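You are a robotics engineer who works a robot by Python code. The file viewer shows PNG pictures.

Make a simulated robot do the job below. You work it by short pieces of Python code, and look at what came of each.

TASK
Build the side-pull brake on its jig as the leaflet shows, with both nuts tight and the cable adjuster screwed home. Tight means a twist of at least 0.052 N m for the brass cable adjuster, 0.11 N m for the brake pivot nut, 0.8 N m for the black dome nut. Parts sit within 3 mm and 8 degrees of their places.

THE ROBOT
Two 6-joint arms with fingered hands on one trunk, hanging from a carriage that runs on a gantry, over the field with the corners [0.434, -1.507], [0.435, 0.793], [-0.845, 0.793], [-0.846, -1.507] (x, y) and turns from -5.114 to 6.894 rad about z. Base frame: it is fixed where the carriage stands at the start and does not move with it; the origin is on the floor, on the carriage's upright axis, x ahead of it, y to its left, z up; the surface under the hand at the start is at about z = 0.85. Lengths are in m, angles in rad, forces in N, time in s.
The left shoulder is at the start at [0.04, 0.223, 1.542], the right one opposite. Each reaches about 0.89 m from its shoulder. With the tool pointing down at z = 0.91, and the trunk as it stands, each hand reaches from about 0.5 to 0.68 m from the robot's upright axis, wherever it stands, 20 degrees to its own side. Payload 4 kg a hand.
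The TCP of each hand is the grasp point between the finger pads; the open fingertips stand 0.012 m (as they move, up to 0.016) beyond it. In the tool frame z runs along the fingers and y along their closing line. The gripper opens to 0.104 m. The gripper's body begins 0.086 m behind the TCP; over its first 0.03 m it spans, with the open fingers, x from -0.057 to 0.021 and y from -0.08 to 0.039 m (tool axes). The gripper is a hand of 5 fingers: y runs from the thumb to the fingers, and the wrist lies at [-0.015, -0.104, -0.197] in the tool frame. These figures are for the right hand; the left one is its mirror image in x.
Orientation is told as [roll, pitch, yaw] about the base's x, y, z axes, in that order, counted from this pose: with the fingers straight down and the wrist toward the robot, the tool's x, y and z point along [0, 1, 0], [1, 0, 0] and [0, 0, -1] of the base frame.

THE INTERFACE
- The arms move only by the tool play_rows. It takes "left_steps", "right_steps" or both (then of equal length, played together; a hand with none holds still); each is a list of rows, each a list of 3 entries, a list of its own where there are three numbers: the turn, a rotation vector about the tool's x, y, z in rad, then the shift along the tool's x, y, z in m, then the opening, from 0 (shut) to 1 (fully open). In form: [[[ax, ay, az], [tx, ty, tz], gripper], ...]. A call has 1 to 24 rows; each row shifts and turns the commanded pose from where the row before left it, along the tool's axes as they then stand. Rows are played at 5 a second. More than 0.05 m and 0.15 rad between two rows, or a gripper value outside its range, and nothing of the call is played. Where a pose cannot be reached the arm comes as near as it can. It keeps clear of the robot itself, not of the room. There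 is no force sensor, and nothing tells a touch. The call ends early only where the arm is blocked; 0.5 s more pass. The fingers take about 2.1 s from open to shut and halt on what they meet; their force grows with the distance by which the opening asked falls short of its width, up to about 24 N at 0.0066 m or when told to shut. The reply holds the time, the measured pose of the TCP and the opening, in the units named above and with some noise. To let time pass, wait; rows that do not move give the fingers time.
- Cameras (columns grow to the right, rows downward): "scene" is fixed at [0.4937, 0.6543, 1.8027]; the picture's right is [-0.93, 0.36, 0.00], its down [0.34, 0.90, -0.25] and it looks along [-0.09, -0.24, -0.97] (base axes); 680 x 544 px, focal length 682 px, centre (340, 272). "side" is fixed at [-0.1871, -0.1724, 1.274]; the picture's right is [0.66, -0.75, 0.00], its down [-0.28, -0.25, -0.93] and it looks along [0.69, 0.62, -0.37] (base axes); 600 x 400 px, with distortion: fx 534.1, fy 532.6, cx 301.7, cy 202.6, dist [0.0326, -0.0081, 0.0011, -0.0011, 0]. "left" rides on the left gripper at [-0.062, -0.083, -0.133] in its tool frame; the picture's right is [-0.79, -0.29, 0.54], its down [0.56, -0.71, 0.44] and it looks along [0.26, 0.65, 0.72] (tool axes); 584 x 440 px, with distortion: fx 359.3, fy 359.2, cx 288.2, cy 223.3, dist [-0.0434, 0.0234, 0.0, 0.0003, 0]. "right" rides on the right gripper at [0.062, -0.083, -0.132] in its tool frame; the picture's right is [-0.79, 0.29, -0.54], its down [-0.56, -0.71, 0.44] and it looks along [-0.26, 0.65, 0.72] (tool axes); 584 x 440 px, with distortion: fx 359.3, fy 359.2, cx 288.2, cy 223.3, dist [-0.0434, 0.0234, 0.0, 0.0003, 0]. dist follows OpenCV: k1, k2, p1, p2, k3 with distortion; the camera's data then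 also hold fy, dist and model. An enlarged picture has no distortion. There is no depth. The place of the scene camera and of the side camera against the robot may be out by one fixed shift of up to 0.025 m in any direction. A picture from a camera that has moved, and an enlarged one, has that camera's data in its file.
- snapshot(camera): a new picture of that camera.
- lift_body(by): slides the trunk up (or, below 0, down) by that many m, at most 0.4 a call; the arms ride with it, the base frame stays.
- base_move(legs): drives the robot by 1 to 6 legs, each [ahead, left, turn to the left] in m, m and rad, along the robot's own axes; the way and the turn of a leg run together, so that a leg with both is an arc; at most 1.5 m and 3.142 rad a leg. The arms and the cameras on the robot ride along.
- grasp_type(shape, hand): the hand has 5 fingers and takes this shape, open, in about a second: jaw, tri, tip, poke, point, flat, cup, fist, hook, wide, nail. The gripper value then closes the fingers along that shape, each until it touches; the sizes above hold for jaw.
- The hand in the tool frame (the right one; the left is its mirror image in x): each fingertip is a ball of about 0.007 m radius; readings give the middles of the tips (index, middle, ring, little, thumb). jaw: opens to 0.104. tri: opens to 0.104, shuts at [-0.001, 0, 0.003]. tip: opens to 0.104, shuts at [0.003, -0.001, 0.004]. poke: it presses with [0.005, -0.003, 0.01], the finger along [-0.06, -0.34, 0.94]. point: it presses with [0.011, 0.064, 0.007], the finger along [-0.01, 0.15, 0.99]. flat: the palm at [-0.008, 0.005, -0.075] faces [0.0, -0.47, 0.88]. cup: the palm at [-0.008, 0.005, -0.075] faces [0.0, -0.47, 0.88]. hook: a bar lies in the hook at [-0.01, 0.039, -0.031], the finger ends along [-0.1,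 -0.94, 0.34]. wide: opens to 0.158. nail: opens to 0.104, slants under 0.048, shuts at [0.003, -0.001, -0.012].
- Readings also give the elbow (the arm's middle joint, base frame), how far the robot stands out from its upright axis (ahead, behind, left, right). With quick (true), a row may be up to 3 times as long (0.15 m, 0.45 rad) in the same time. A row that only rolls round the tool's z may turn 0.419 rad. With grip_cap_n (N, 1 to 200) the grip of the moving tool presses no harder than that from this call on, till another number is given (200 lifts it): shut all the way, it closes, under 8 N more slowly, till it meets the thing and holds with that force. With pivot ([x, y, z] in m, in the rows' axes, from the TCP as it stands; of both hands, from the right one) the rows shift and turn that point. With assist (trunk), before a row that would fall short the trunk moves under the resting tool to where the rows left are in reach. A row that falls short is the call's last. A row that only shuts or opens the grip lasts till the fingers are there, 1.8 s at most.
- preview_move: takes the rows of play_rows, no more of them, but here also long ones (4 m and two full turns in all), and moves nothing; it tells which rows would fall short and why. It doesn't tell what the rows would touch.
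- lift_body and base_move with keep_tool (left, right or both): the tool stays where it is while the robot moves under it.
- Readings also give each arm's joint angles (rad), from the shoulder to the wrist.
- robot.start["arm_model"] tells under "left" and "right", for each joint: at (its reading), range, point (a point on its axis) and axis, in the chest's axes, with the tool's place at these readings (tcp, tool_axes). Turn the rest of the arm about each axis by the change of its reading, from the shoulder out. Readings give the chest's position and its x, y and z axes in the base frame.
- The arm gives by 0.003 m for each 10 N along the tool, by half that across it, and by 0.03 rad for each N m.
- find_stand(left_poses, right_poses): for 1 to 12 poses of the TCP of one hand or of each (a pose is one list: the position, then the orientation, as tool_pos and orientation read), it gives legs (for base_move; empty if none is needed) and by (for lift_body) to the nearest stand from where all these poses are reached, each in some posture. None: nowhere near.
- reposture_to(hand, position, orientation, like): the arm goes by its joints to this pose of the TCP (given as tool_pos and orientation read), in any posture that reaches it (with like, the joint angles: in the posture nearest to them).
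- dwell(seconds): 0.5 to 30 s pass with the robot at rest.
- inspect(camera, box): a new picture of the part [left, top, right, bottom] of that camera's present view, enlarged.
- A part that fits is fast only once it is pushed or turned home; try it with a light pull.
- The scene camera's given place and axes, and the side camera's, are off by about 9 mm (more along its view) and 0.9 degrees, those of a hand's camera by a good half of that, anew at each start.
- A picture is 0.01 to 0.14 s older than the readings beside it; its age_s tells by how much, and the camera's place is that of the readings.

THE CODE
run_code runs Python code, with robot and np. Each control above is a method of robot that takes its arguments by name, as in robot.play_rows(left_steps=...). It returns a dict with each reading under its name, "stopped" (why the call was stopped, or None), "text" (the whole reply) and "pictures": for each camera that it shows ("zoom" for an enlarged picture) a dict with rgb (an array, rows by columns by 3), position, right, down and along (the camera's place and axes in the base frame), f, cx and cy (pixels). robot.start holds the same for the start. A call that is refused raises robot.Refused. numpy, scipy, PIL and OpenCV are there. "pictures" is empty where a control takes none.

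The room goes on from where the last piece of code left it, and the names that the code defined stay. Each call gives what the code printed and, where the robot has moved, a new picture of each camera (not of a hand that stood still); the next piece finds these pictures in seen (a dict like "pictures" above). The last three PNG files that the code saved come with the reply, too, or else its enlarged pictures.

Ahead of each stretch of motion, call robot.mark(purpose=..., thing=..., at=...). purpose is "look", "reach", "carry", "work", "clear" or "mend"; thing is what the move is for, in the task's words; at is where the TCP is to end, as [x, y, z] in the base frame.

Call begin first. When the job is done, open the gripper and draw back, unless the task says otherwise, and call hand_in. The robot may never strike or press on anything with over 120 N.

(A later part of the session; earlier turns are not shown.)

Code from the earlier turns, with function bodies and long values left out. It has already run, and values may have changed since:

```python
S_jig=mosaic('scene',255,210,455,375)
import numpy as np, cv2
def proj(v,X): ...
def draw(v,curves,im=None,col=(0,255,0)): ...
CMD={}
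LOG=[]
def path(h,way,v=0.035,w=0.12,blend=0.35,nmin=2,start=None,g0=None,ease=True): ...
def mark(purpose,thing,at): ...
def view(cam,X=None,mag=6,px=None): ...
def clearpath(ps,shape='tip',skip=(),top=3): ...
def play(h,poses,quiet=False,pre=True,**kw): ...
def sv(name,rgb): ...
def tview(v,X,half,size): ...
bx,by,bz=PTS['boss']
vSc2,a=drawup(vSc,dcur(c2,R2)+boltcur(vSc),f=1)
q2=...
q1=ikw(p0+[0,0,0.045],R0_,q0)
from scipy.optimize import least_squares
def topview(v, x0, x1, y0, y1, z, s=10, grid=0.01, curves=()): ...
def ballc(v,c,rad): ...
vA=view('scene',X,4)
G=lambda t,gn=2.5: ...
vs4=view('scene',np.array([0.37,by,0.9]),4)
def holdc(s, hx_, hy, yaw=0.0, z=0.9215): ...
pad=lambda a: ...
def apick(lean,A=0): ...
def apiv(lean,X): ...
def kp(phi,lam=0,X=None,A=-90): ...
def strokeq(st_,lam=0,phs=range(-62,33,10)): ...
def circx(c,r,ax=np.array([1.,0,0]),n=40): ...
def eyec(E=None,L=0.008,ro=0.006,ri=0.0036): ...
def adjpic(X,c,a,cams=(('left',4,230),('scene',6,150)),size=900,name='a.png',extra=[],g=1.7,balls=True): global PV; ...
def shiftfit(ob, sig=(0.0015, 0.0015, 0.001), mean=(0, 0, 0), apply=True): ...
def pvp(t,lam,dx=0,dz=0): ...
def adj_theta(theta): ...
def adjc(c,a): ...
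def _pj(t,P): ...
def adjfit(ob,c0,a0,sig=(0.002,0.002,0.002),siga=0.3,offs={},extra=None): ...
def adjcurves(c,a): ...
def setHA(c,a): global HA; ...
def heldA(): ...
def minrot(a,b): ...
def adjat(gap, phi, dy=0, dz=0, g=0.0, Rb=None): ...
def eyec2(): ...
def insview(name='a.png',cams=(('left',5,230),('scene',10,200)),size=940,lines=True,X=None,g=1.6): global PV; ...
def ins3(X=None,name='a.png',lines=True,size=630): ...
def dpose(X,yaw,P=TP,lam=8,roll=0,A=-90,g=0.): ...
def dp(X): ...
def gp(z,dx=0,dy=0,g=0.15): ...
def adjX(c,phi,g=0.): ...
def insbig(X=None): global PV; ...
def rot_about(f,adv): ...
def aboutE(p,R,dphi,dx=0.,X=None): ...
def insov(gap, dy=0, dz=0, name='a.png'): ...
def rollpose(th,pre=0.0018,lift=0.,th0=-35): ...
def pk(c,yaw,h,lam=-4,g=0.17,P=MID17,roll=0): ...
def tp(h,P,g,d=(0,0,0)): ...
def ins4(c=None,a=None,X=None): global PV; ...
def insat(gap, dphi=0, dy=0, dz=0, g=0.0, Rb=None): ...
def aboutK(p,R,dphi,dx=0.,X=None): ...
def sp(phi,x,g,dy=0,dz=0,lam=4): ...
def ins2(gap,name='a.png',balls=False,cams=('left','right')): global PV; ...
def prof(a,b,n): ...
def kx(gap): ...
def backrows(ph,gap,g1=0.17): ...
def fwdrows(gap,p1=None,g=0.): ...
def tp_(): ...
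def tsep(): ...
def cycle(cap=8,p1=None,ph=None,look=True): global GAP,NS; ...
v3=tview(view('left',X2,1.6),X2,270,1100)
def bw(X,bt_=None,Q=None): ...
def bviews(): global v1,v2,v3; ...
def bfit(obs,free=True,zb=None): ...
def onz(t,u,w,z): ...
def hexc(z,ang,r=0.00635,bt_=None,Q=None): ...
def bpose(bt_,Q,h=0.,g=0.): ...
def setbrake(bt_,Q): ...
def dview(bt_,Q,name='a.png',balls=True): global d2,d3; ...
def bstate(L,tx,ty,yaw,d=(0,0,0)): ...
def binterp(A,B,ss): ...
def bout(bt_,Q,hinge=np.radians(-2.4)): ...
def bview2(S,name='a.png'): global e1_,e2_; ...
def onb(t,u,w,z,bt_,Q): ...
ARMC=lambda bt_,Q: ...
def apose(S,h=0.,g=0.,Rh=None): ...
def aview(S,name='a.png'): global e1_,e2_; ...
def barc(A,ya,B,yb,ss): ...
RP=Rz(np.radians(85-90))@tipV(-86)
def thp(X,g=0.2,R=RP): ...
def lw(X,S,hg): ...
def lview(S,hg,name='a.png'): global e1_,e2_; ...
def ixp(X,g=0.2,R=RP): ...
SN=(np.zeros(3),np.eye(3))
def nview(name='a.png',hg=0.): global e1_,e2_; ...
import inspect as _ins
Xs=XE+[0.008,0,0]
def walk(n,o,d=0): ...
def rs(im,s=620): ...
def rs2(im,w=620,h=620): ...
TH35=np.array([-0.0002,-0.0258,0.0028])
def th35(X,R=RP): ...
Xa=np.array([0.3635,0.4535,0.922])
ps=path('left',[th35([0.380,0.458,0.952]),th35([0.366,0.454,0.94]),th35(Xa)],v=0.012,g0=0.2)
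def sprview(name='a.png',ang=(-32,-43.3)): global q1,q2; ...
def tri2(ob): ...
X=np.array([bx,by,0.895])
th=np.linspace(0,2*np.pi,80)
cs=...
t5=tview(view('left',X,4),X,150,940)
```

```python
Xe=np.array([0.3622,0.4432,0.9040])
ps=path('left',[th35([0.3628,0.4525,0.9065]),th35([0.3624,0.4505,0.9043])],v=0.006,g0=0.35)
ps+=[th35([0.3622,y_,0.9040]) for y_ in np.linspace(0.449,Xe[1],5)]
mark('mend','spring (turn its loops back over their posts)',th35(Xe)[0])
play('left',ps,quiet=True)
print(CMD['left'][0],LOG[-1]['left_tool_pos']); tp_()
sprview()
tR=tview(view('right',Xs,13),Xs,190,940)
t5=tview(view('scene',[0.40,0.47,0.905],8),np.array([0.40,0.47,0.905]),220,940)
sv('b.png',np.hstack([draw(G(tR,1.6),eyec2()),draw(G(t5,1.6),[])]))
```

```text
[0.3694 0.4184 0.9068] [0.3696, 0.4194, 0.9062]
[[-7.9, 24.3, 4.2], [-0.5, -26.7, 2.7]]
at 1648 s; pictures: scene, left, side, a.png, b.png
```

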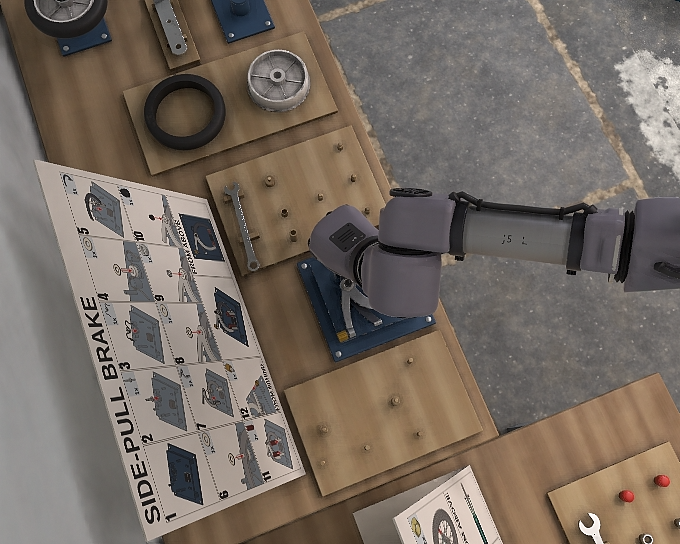

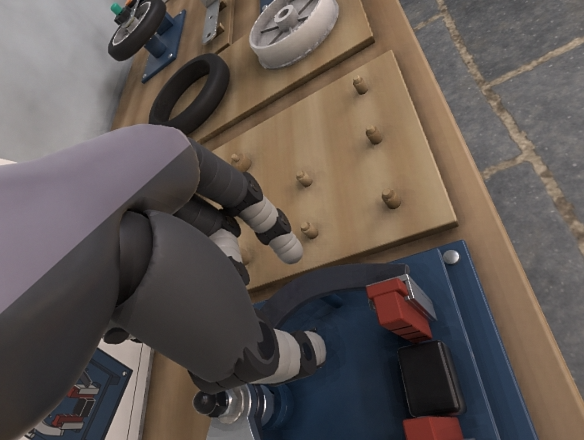

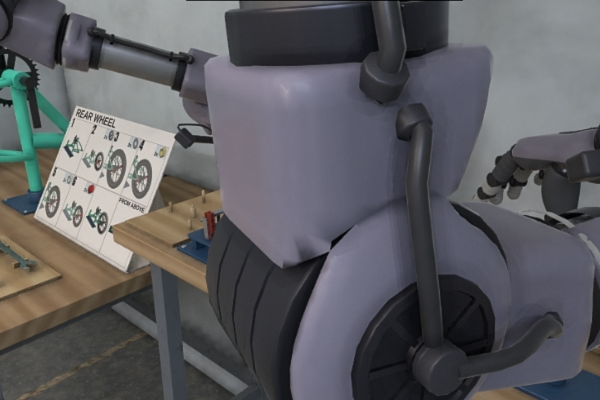

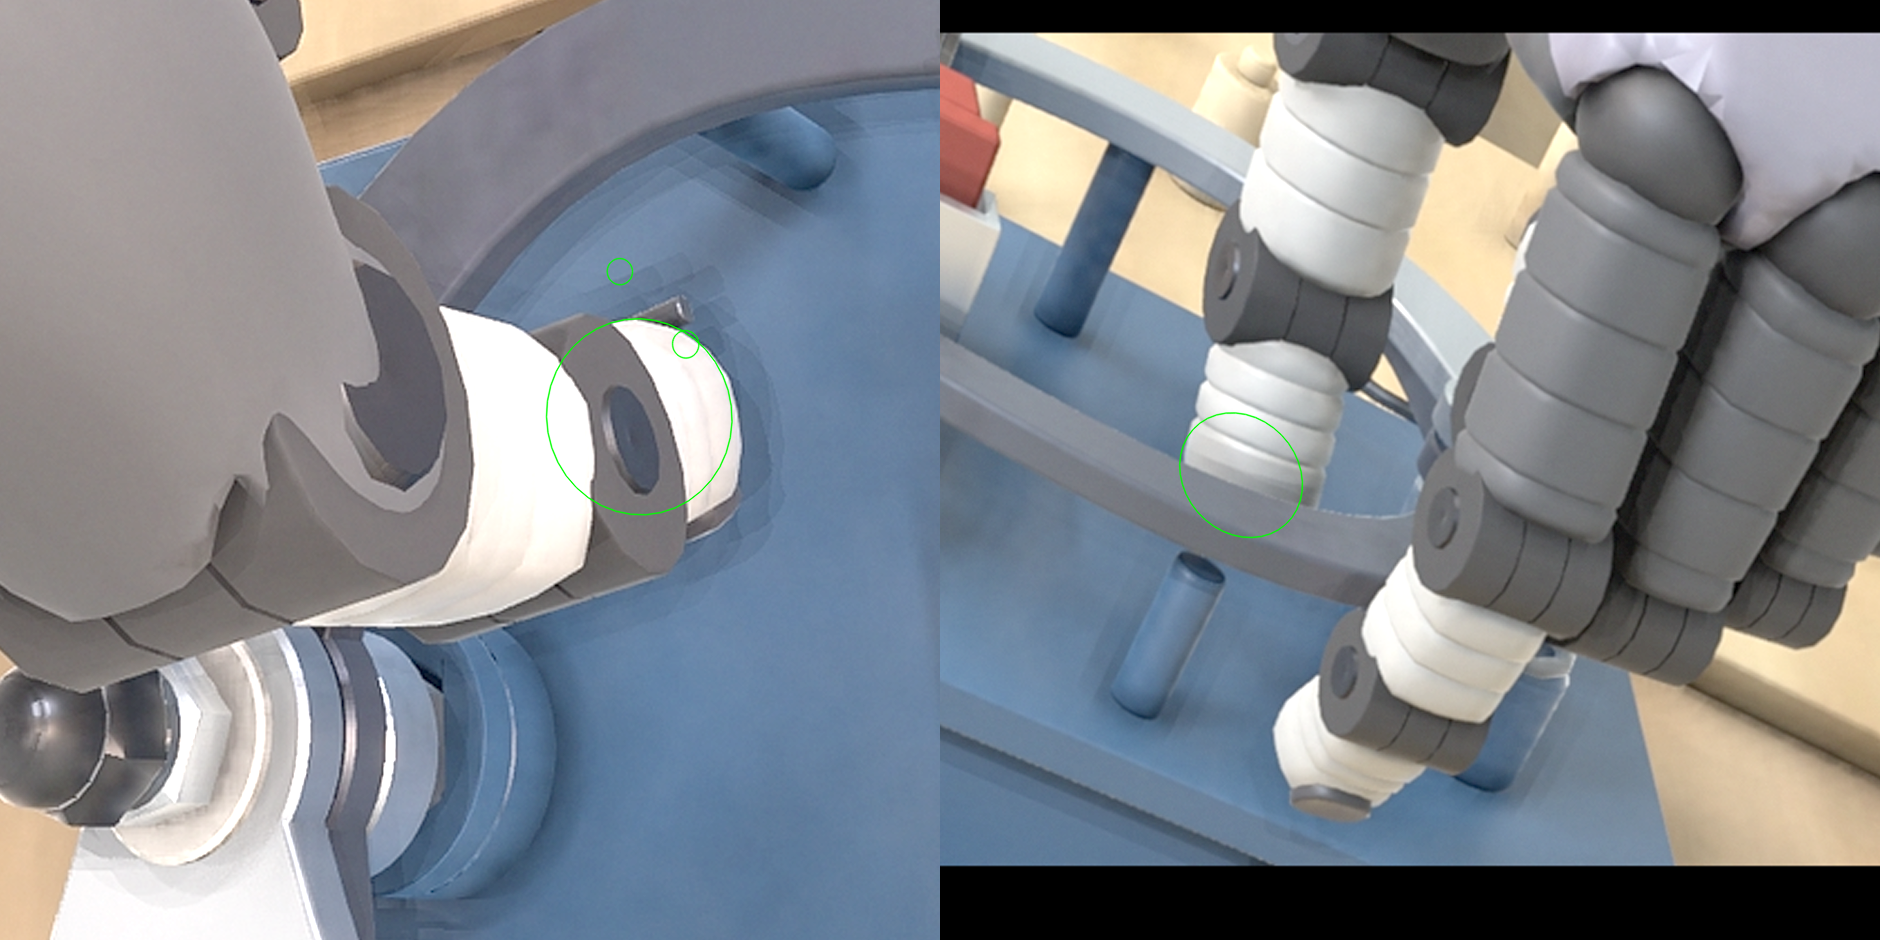

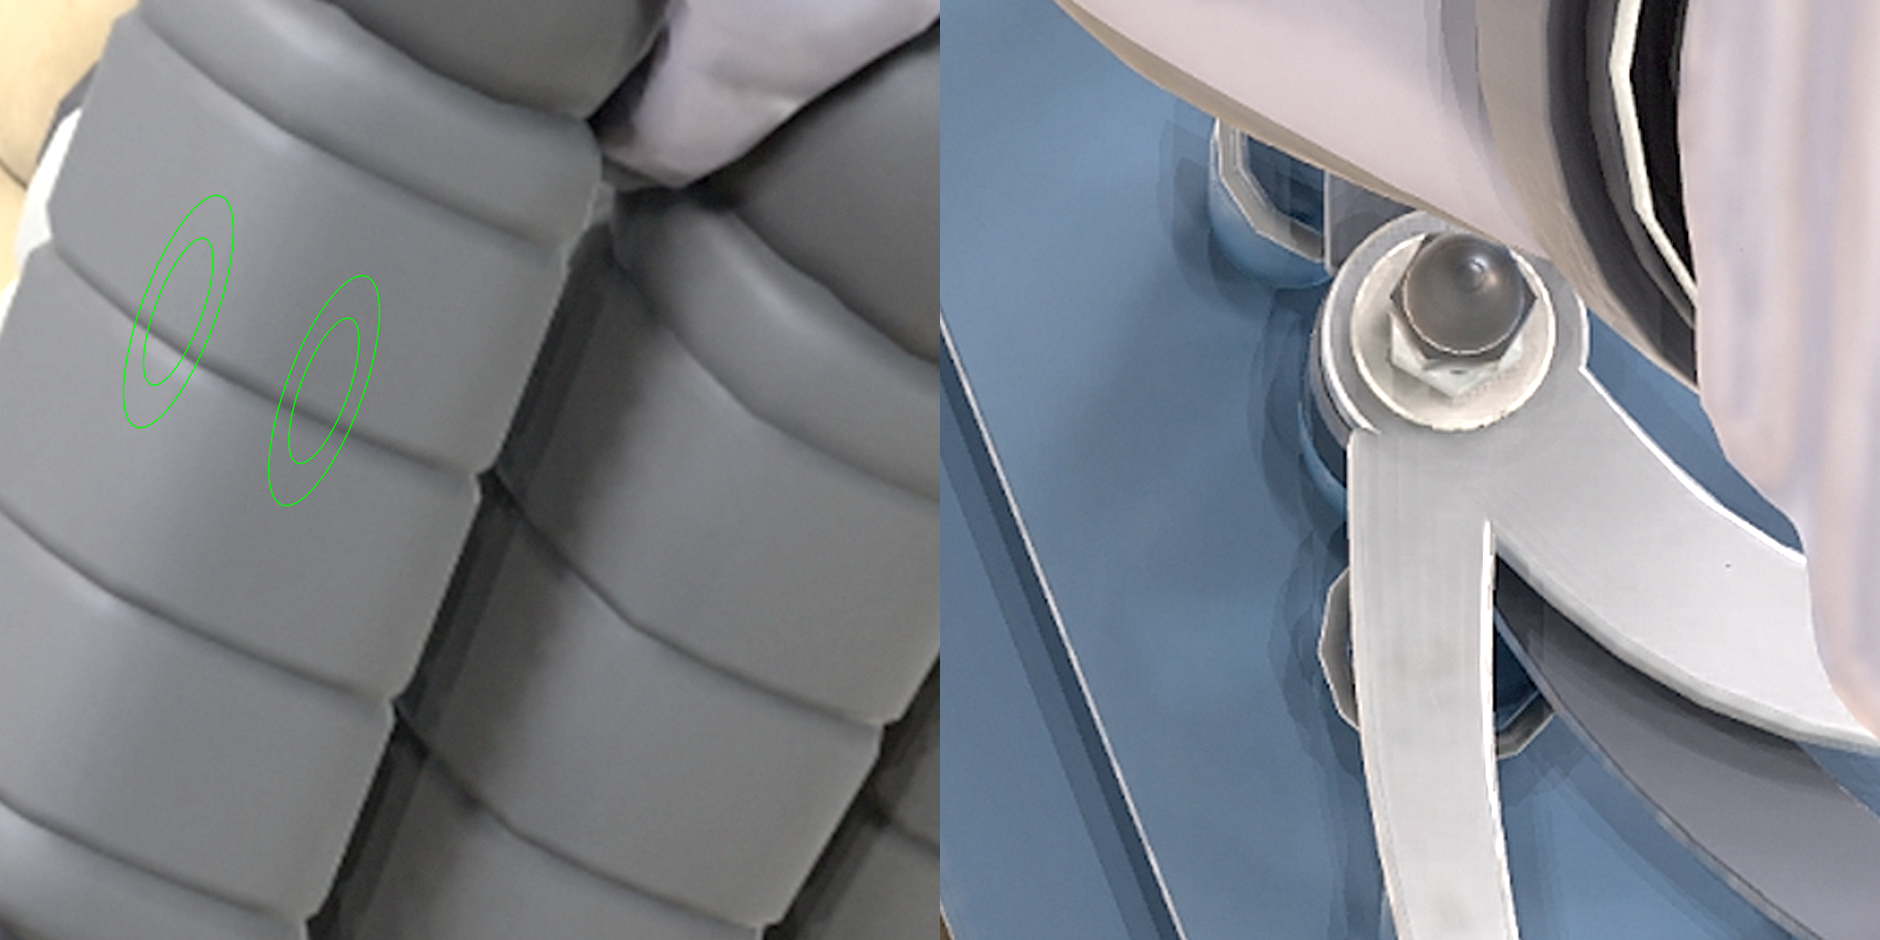

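```python
X=np.array([bx-0.006,by,0.896])
t6=tview(view('left',X,6),X,120,940)
# post1 base and boss as reference for the camera's shift
X3=np.array([0.358,0.43,0.893]); t7=tview(view('left',X3,4),X3,170,940)
e=[np.array([bx-0.0437*np.cos(np.radians(a)),by+0.0437*np.sin(np.radians(a)),0.903]) for a in (-32,-36,-40,-43.3)]
sv('a.png',np.hstack([draw(G(t6,2.0),cs[:2]),draw(G(t7,1.7),cs[2:]+[ballc(t7,x_,0.001) for x_ in e])]))
print(LOG[-1]['left_tool_pos'],LOG[-1].get('left_orientation'),LOG[-2].get('left_orientation'))
```

```text
[0.3696, 0.4194, 0.9062] [-0.009, 0.002, -1.296] [-0.009, 0.001, -1.296]
at 1648 s; pictures: a.png
```

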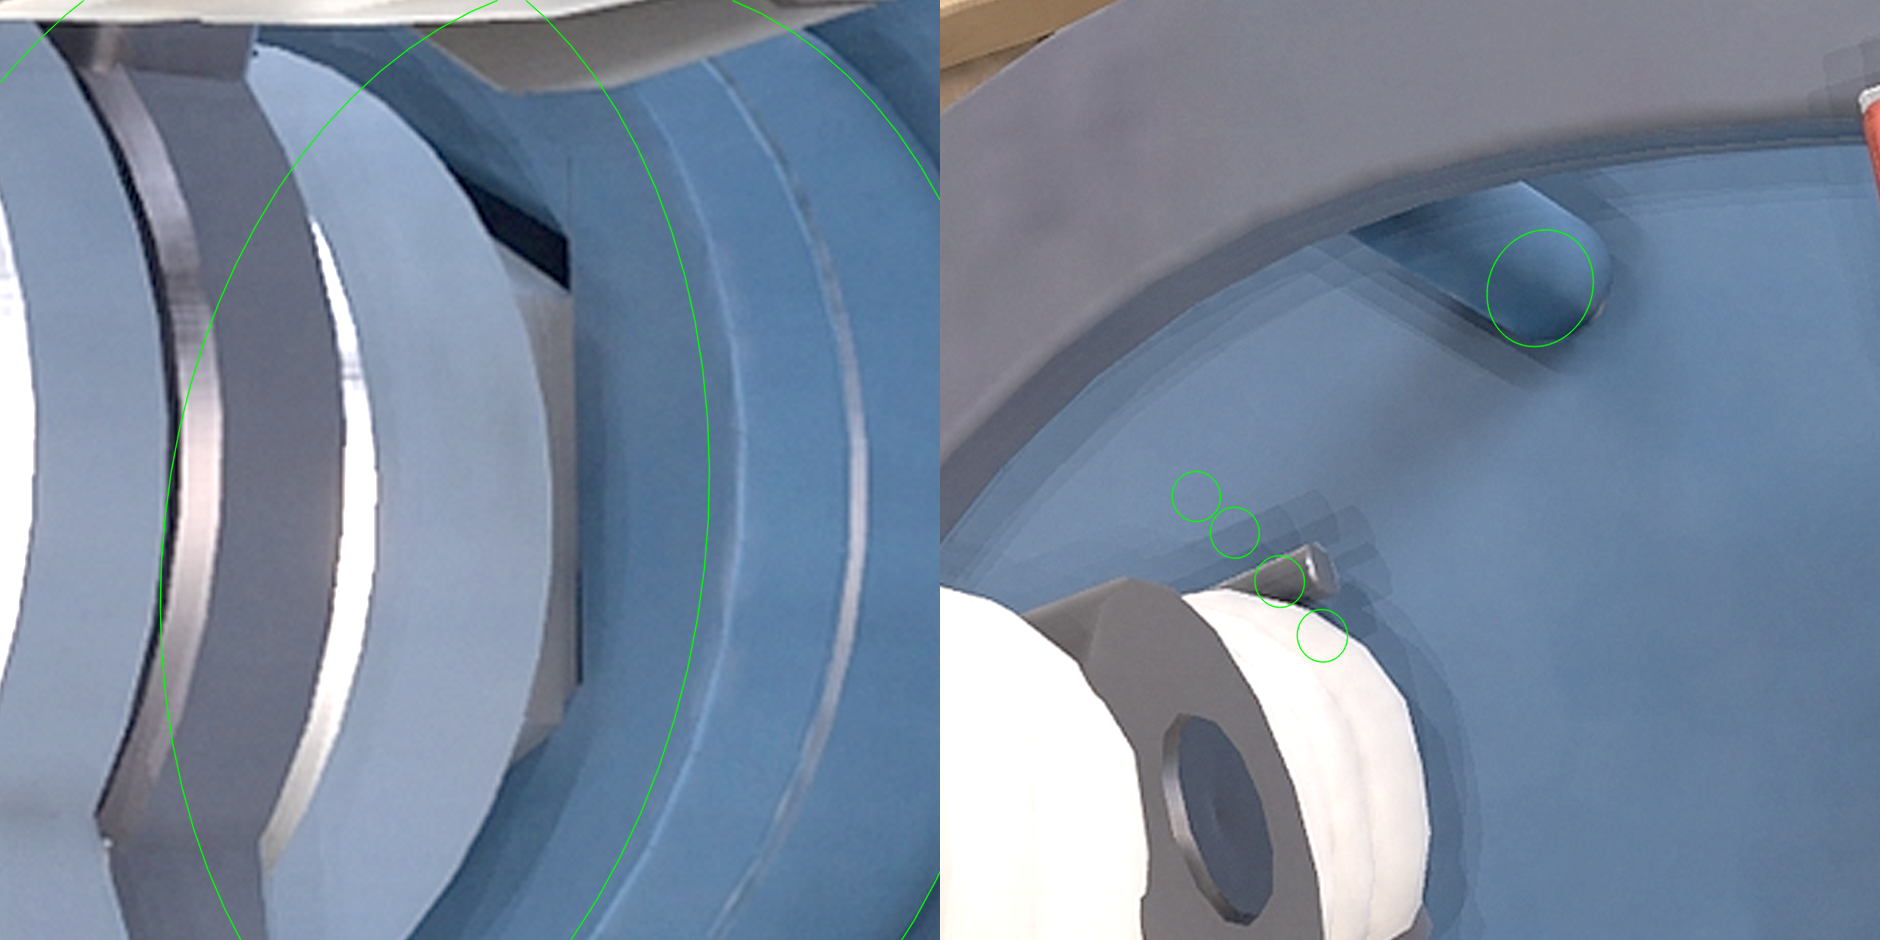

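```python
def hexlook(name='a.png'):
    global t6,t7
    X=np.array([bx-0.006,by,0.896]); t6=tview(view('left',X,6),X,120,940)
    X3=np.array([0.358,0.43,0.893]); t7=tview(view('left',X3,4),X3,170,940)
    e=[np.array([bx-0.0437*np.cos(np.radians(a)),by+0.0437*np.sin(np.radians(a)),0.903]) for a in (-32,-36,-40,-43.3)]
    sv(name,np.hstack([draw(G(t6,2.0),cs[:2]),draw(G(t7,1.7),cs[2:]+[ballc(t7,x_,0.001) for x_ in e])]))
    print(CMD['left'][0].round(4),LOG[-1]['left_tool_pos'],LOG[-1].get('left_orientation')); tp_()
Xe=np.array([0.3628,0.4409,0.9043])
mark('mend','spring (turn its loops back over their posts)',th35(Xe)[0])
play('left',[th35([0.3625,0.4420,0.9042]),th35(Xe)],quiet=True)
hexlook()
X2=np.array([0.385,0.465,0.905]); q2=tview(view('right',X2,6),X2,250,940)
t5=tview(view('scene',[0.40,0.47,0.905],8),np.array([0.40,0.47,0.905]),220,940)
sv('b.png',np.hstack([draw(G(q2,1.6),[]),draw(G(t5,1.6),[])]))
```

```text
[0.37   0.4161 0.9071] [0.3698, 0.4171, 0.9072] [-0.009, 0.002, -1.296]
[[-7.9, 24.3, 4.2], [0.0, -27.8, 2.5]]
at 1649 s; pictures: scene, side, a.png, b.png
```

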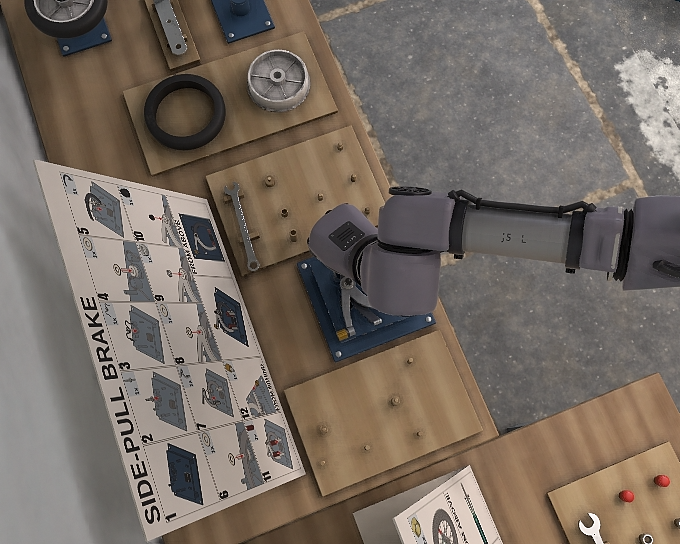

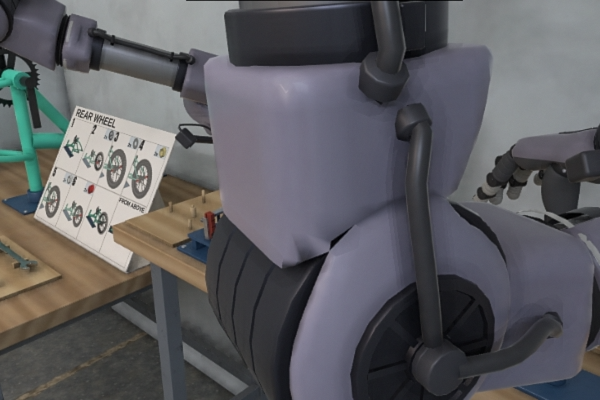

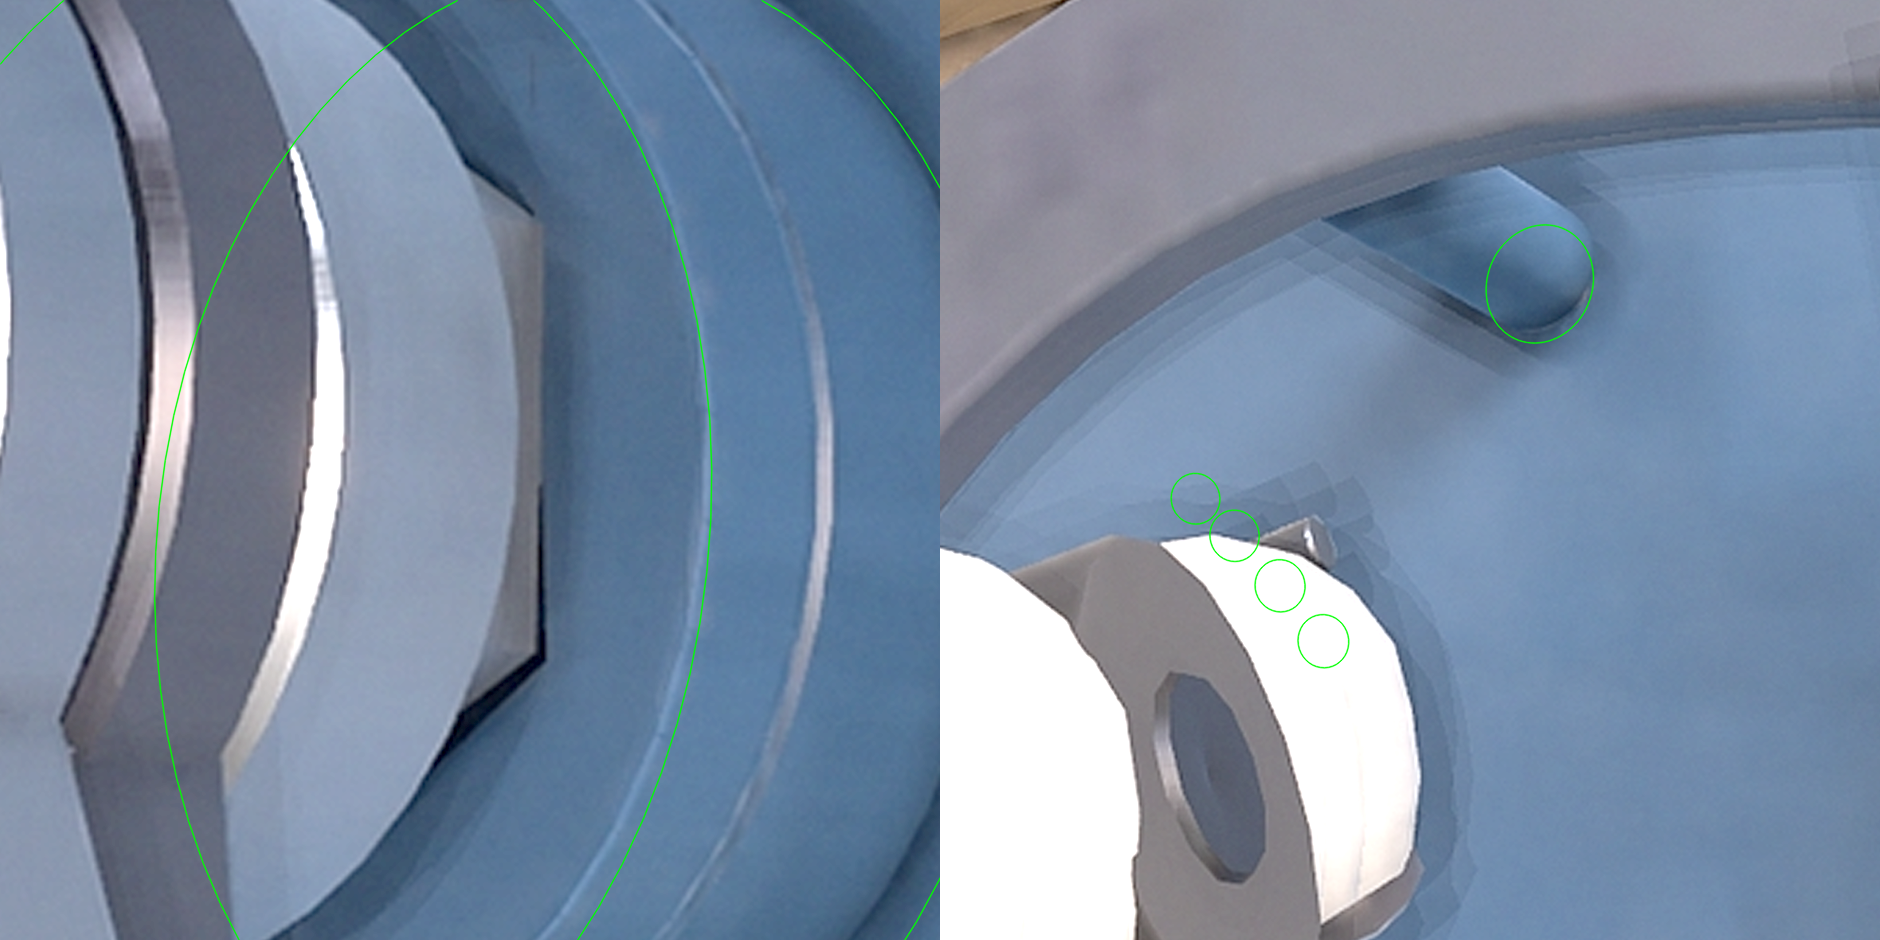

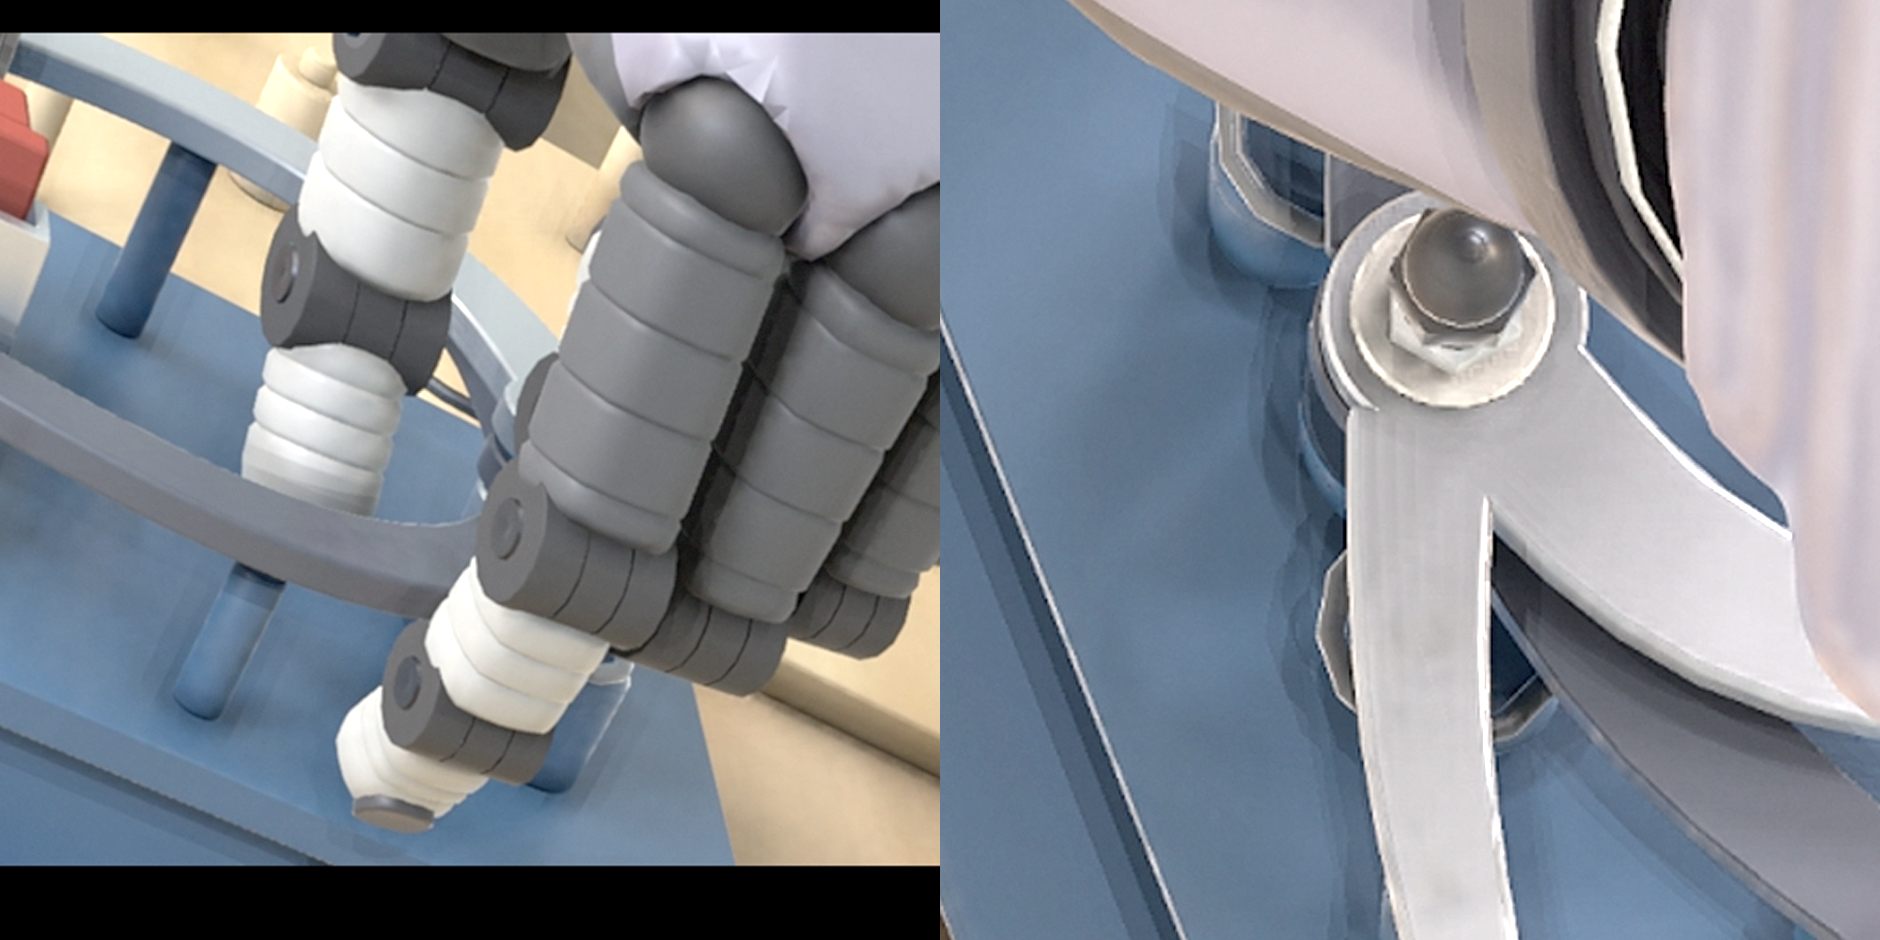

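```python
def circ(cx_,cy_,r_,z): return np.c_[cx_+r_*np.cos(th),cy_+r_*np.sin(th),np.full(80,z)]
PS=[circ(0.39875,0.44125,0.007,0.9025),circ(0.39875,0.48425,0.007,0.9025)]
vN=view('scene',[0.40,0.462,0.905],8)
ims=[]
for v,z in ((vN,0.904),(vA,0.9015),(vSc2,0.9015),(vs4,0.9015)):
    im=topview({k:x for k,x in v.items() if not isinstance(k,tuple)},0.380,0.416,by-0.038,by+0.038,z,12,curves=[np.c_[c_[:,:2],np.full(80,z)] for c_ in PS])
    ims.append(rs2(im,930,450))
sv('a.png',np.vstack([np.hstack(ims[:2]),np.hstack(ims[2:])]))
im=topview({k:x for k,x in S_jig.items() if not isinstance(k,tuple)},0.380,0.416,by-0.038,by+0.038,0.9025,12,curves=PS)
X=np.array([0.3987,0.4413,0.902]); t8=tview(view('right',X,12),X,150,600)
sv('b.png',np.hstack([rs2(im,930,600),draw(G(t8,1.6),PS[:1])]))
```

```text
at 1649 s; pictures: a.png, b.png
```

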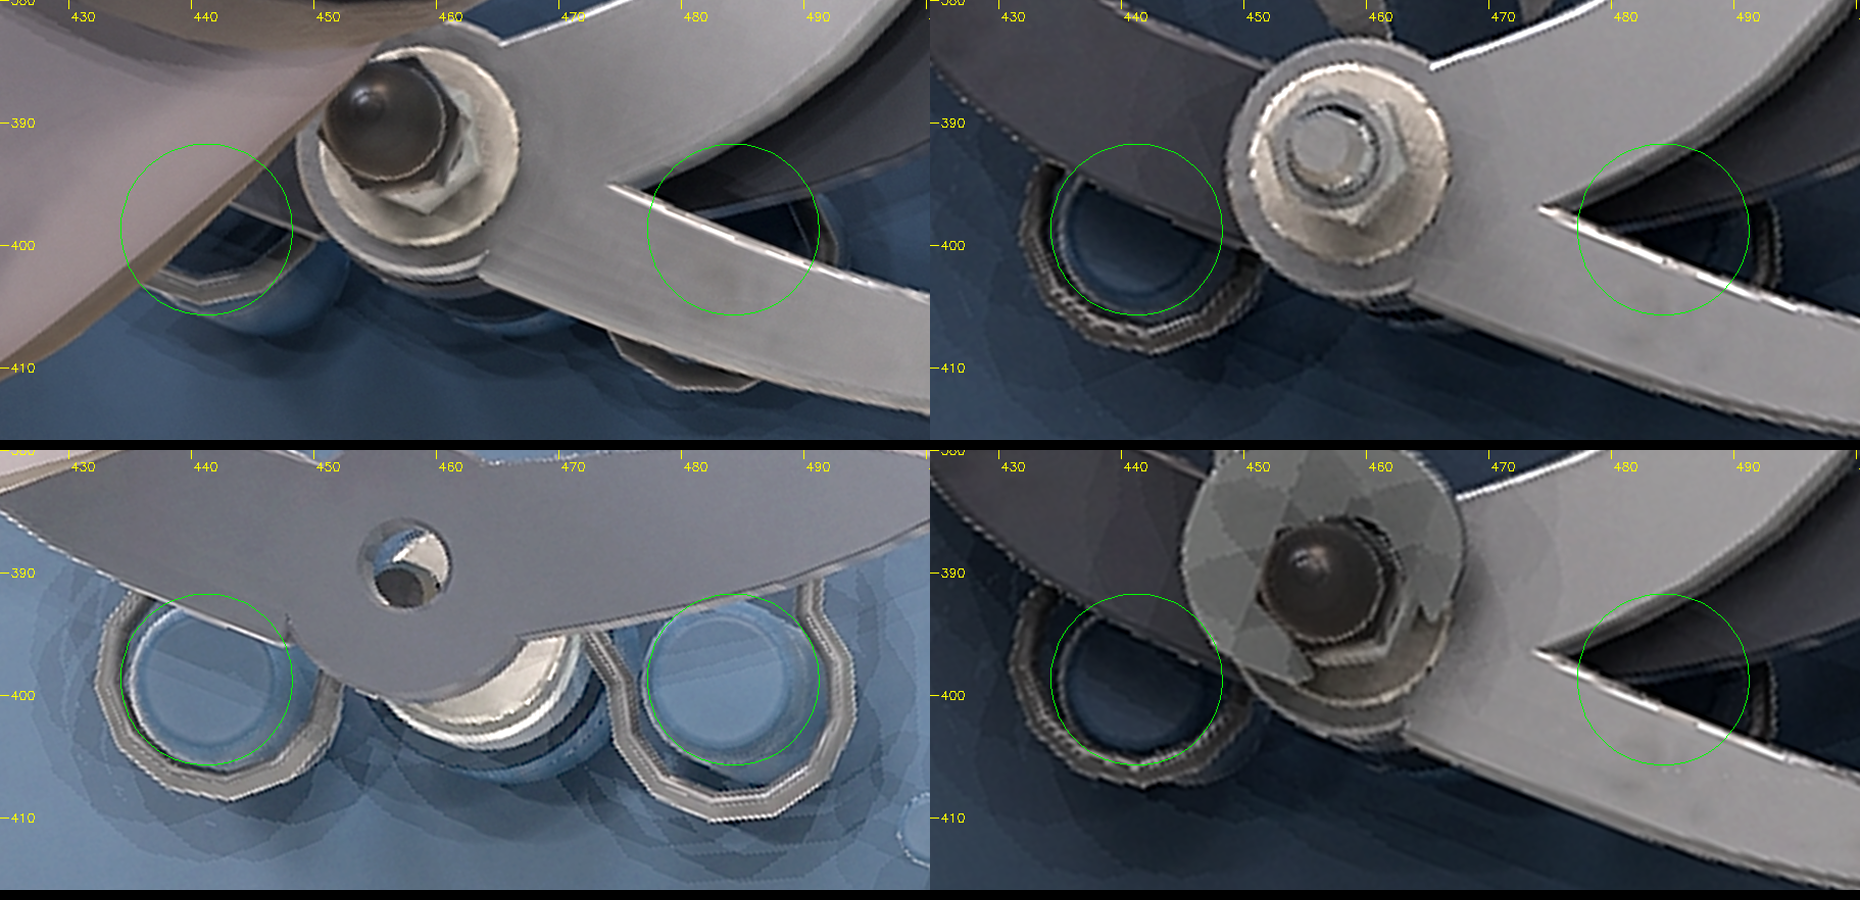

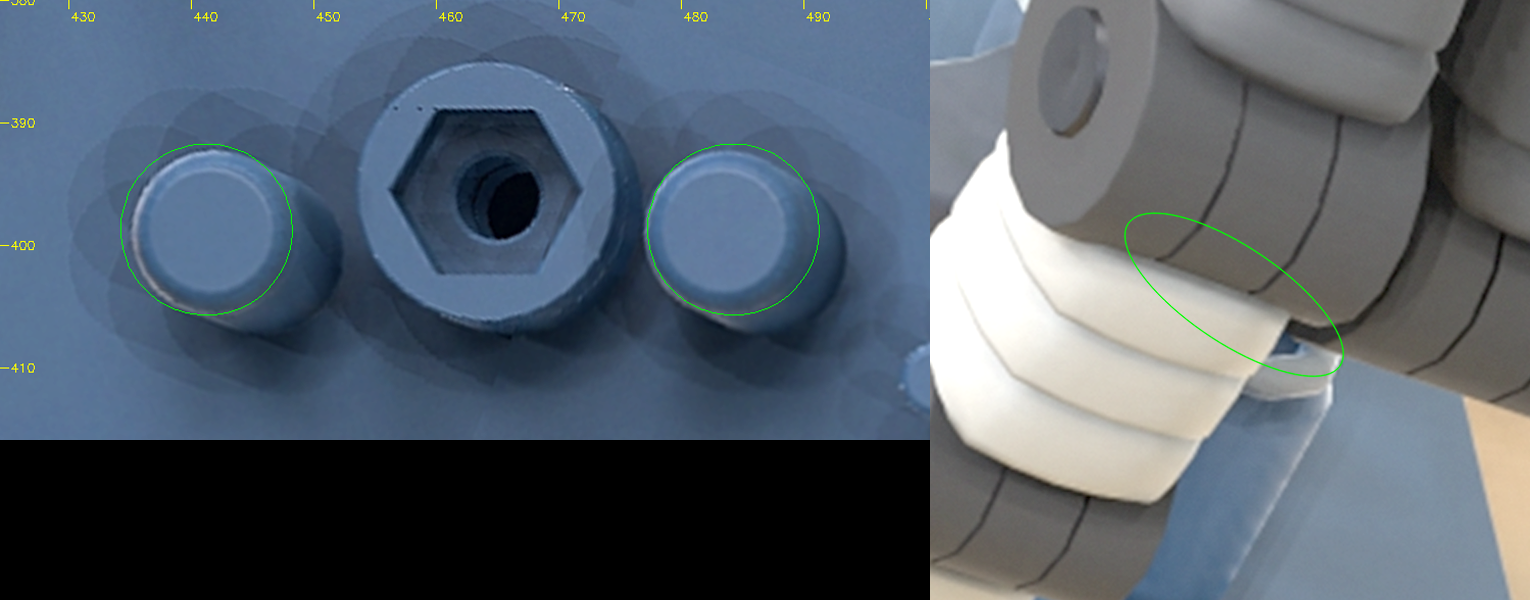

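```python
for z in (0.899,0.901,0.903,0.905):
    e_=np.array(onz(t7,384,556,z))[:2]; d_=e_-[0.3939,0.4618]; print(z,e_.round(4),'r',round(np.linalg.norm(d_)*1e3,1),'ang',round(np.degrees(np.arctan2(d_[1],-d_[0])),1))
p,R=CMD['left']; print('thumb',(np.array(LOG[-1]['left_tool_pos'])+R@np.array(LOG[-1]['left_fingertips'][4])).round(4))
X=np.array([0.317,0.455,0.905]); u1=tview(view('left',X,2.2),X,260,940); X=np.array([0.317,0.455,0.9]); u2=tview(view('right',X,6),X,240,940)
sv('a.png',np.hstack([draw(G(u1,1.7),bout(*SN,0.)),draw(G(u2,1.7),bout(*SN,0.))]))
print({k:v for k,v in LOG[-1].items() if k.startswith('left') and k not in ('left_fingertips',)})
```

```text
0.899 [0.3594 0.4347] r 43.9 ang -38.1
0.901 [0.3583 0.4353] r 44.4 ang -36.7
0.903 [0.3573 0.436 ] r 44.8 ang -35.2
0.905 [0.3562 0.4366] r 45.3 ang -33.8
thumb [0.3622 0.4438 0.9047]
{'left_tool_pos': [0.3698, 0.4171, 0.9072], 'left_orientation': [-0.009, 0.002, -1.296], 'left_width': 0.0366, 'left_shape': 'tip', 'left_joint angles': [-0.579, 0.625, 0.0, 1.915, 1.087, -0.845, -0.979], 'left_elbow': [0.0878, 0.6201, 1.2492], "left joints allow a turn about the tool's z of": [1.571, -3.491]}
at 1649 s; pictures: a.png
```

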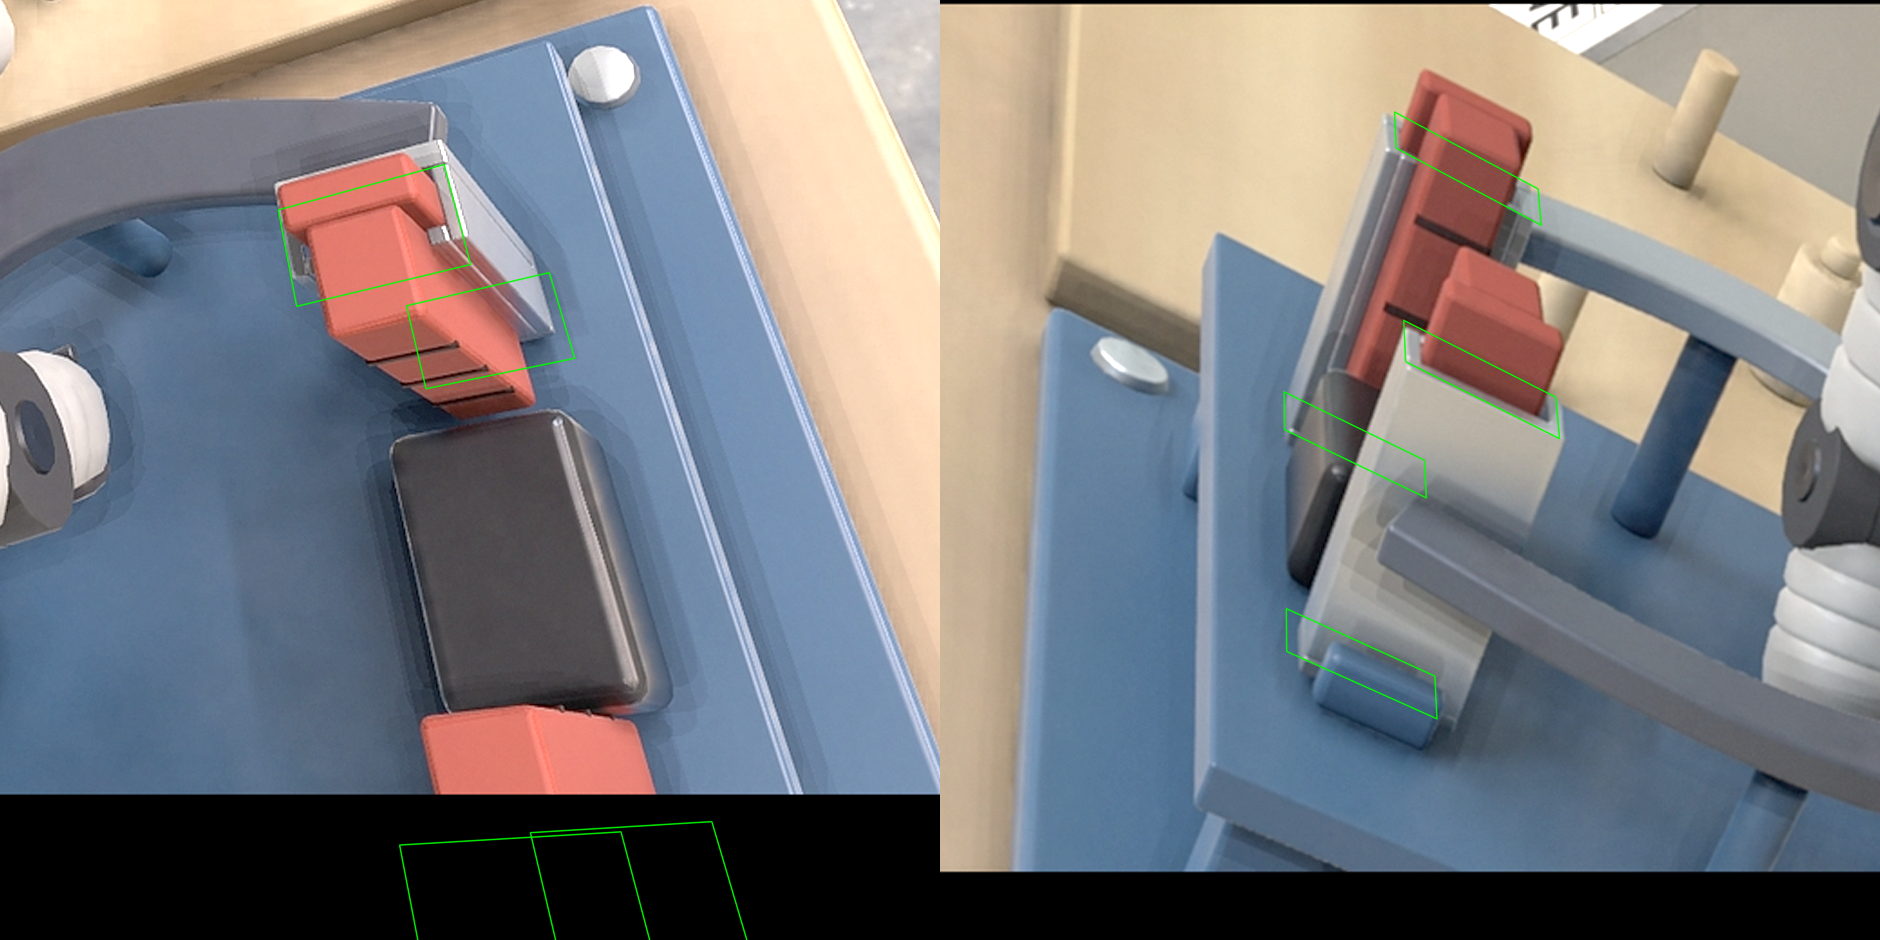

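```python
Xe=np.array([0.3638,0.4386,0.9032])
mark('mend','spring (turn its loops back over their posts)',th35(Xe)[0])
play('left',[th35([0.3633,0.4398,0.9037]),th35(Xe)],quiet=True)
hexlook()
def looplook(name='b.png'):
    global vN,q2
    vN=view('scene',[0.40,0.462,0.905],8); z=0.904
    im=topview({k:x for k,x in vN.items() if not isinstance(k,tuple)},0.380,0.416,by-0.038,by+0.038,z,12,curves=[np.c_[c_[:,:2],np.full(80,z)] for c_ in PS])
    X2=np.array([0.36,0.46,0.905]); q2=tview(view('right',X2,4),X2,250,900)
    X=np.array([0.317,0.455,0.905]); u1=tview(view('left',X,2.2),X,260,940)
    sv(name,np.hstack([np.vstack([rs2(im,930,450),rs2(draw(G(u1,1.7),bout(*SN,0.))[100:800],930,450)]),draw(G(q2,1.6),[])]))
looplook()
```

```text
[0.371  0.4138 0.906 ] [0.3711, 0.4148, 0.9062] [0.0, 0.003, -1.296]
[[-7.9, 24.3, 4.2], [0.0, -27.8, 2.5]]
at 1650 s; pictures: scene, side, a.png, b.png
```

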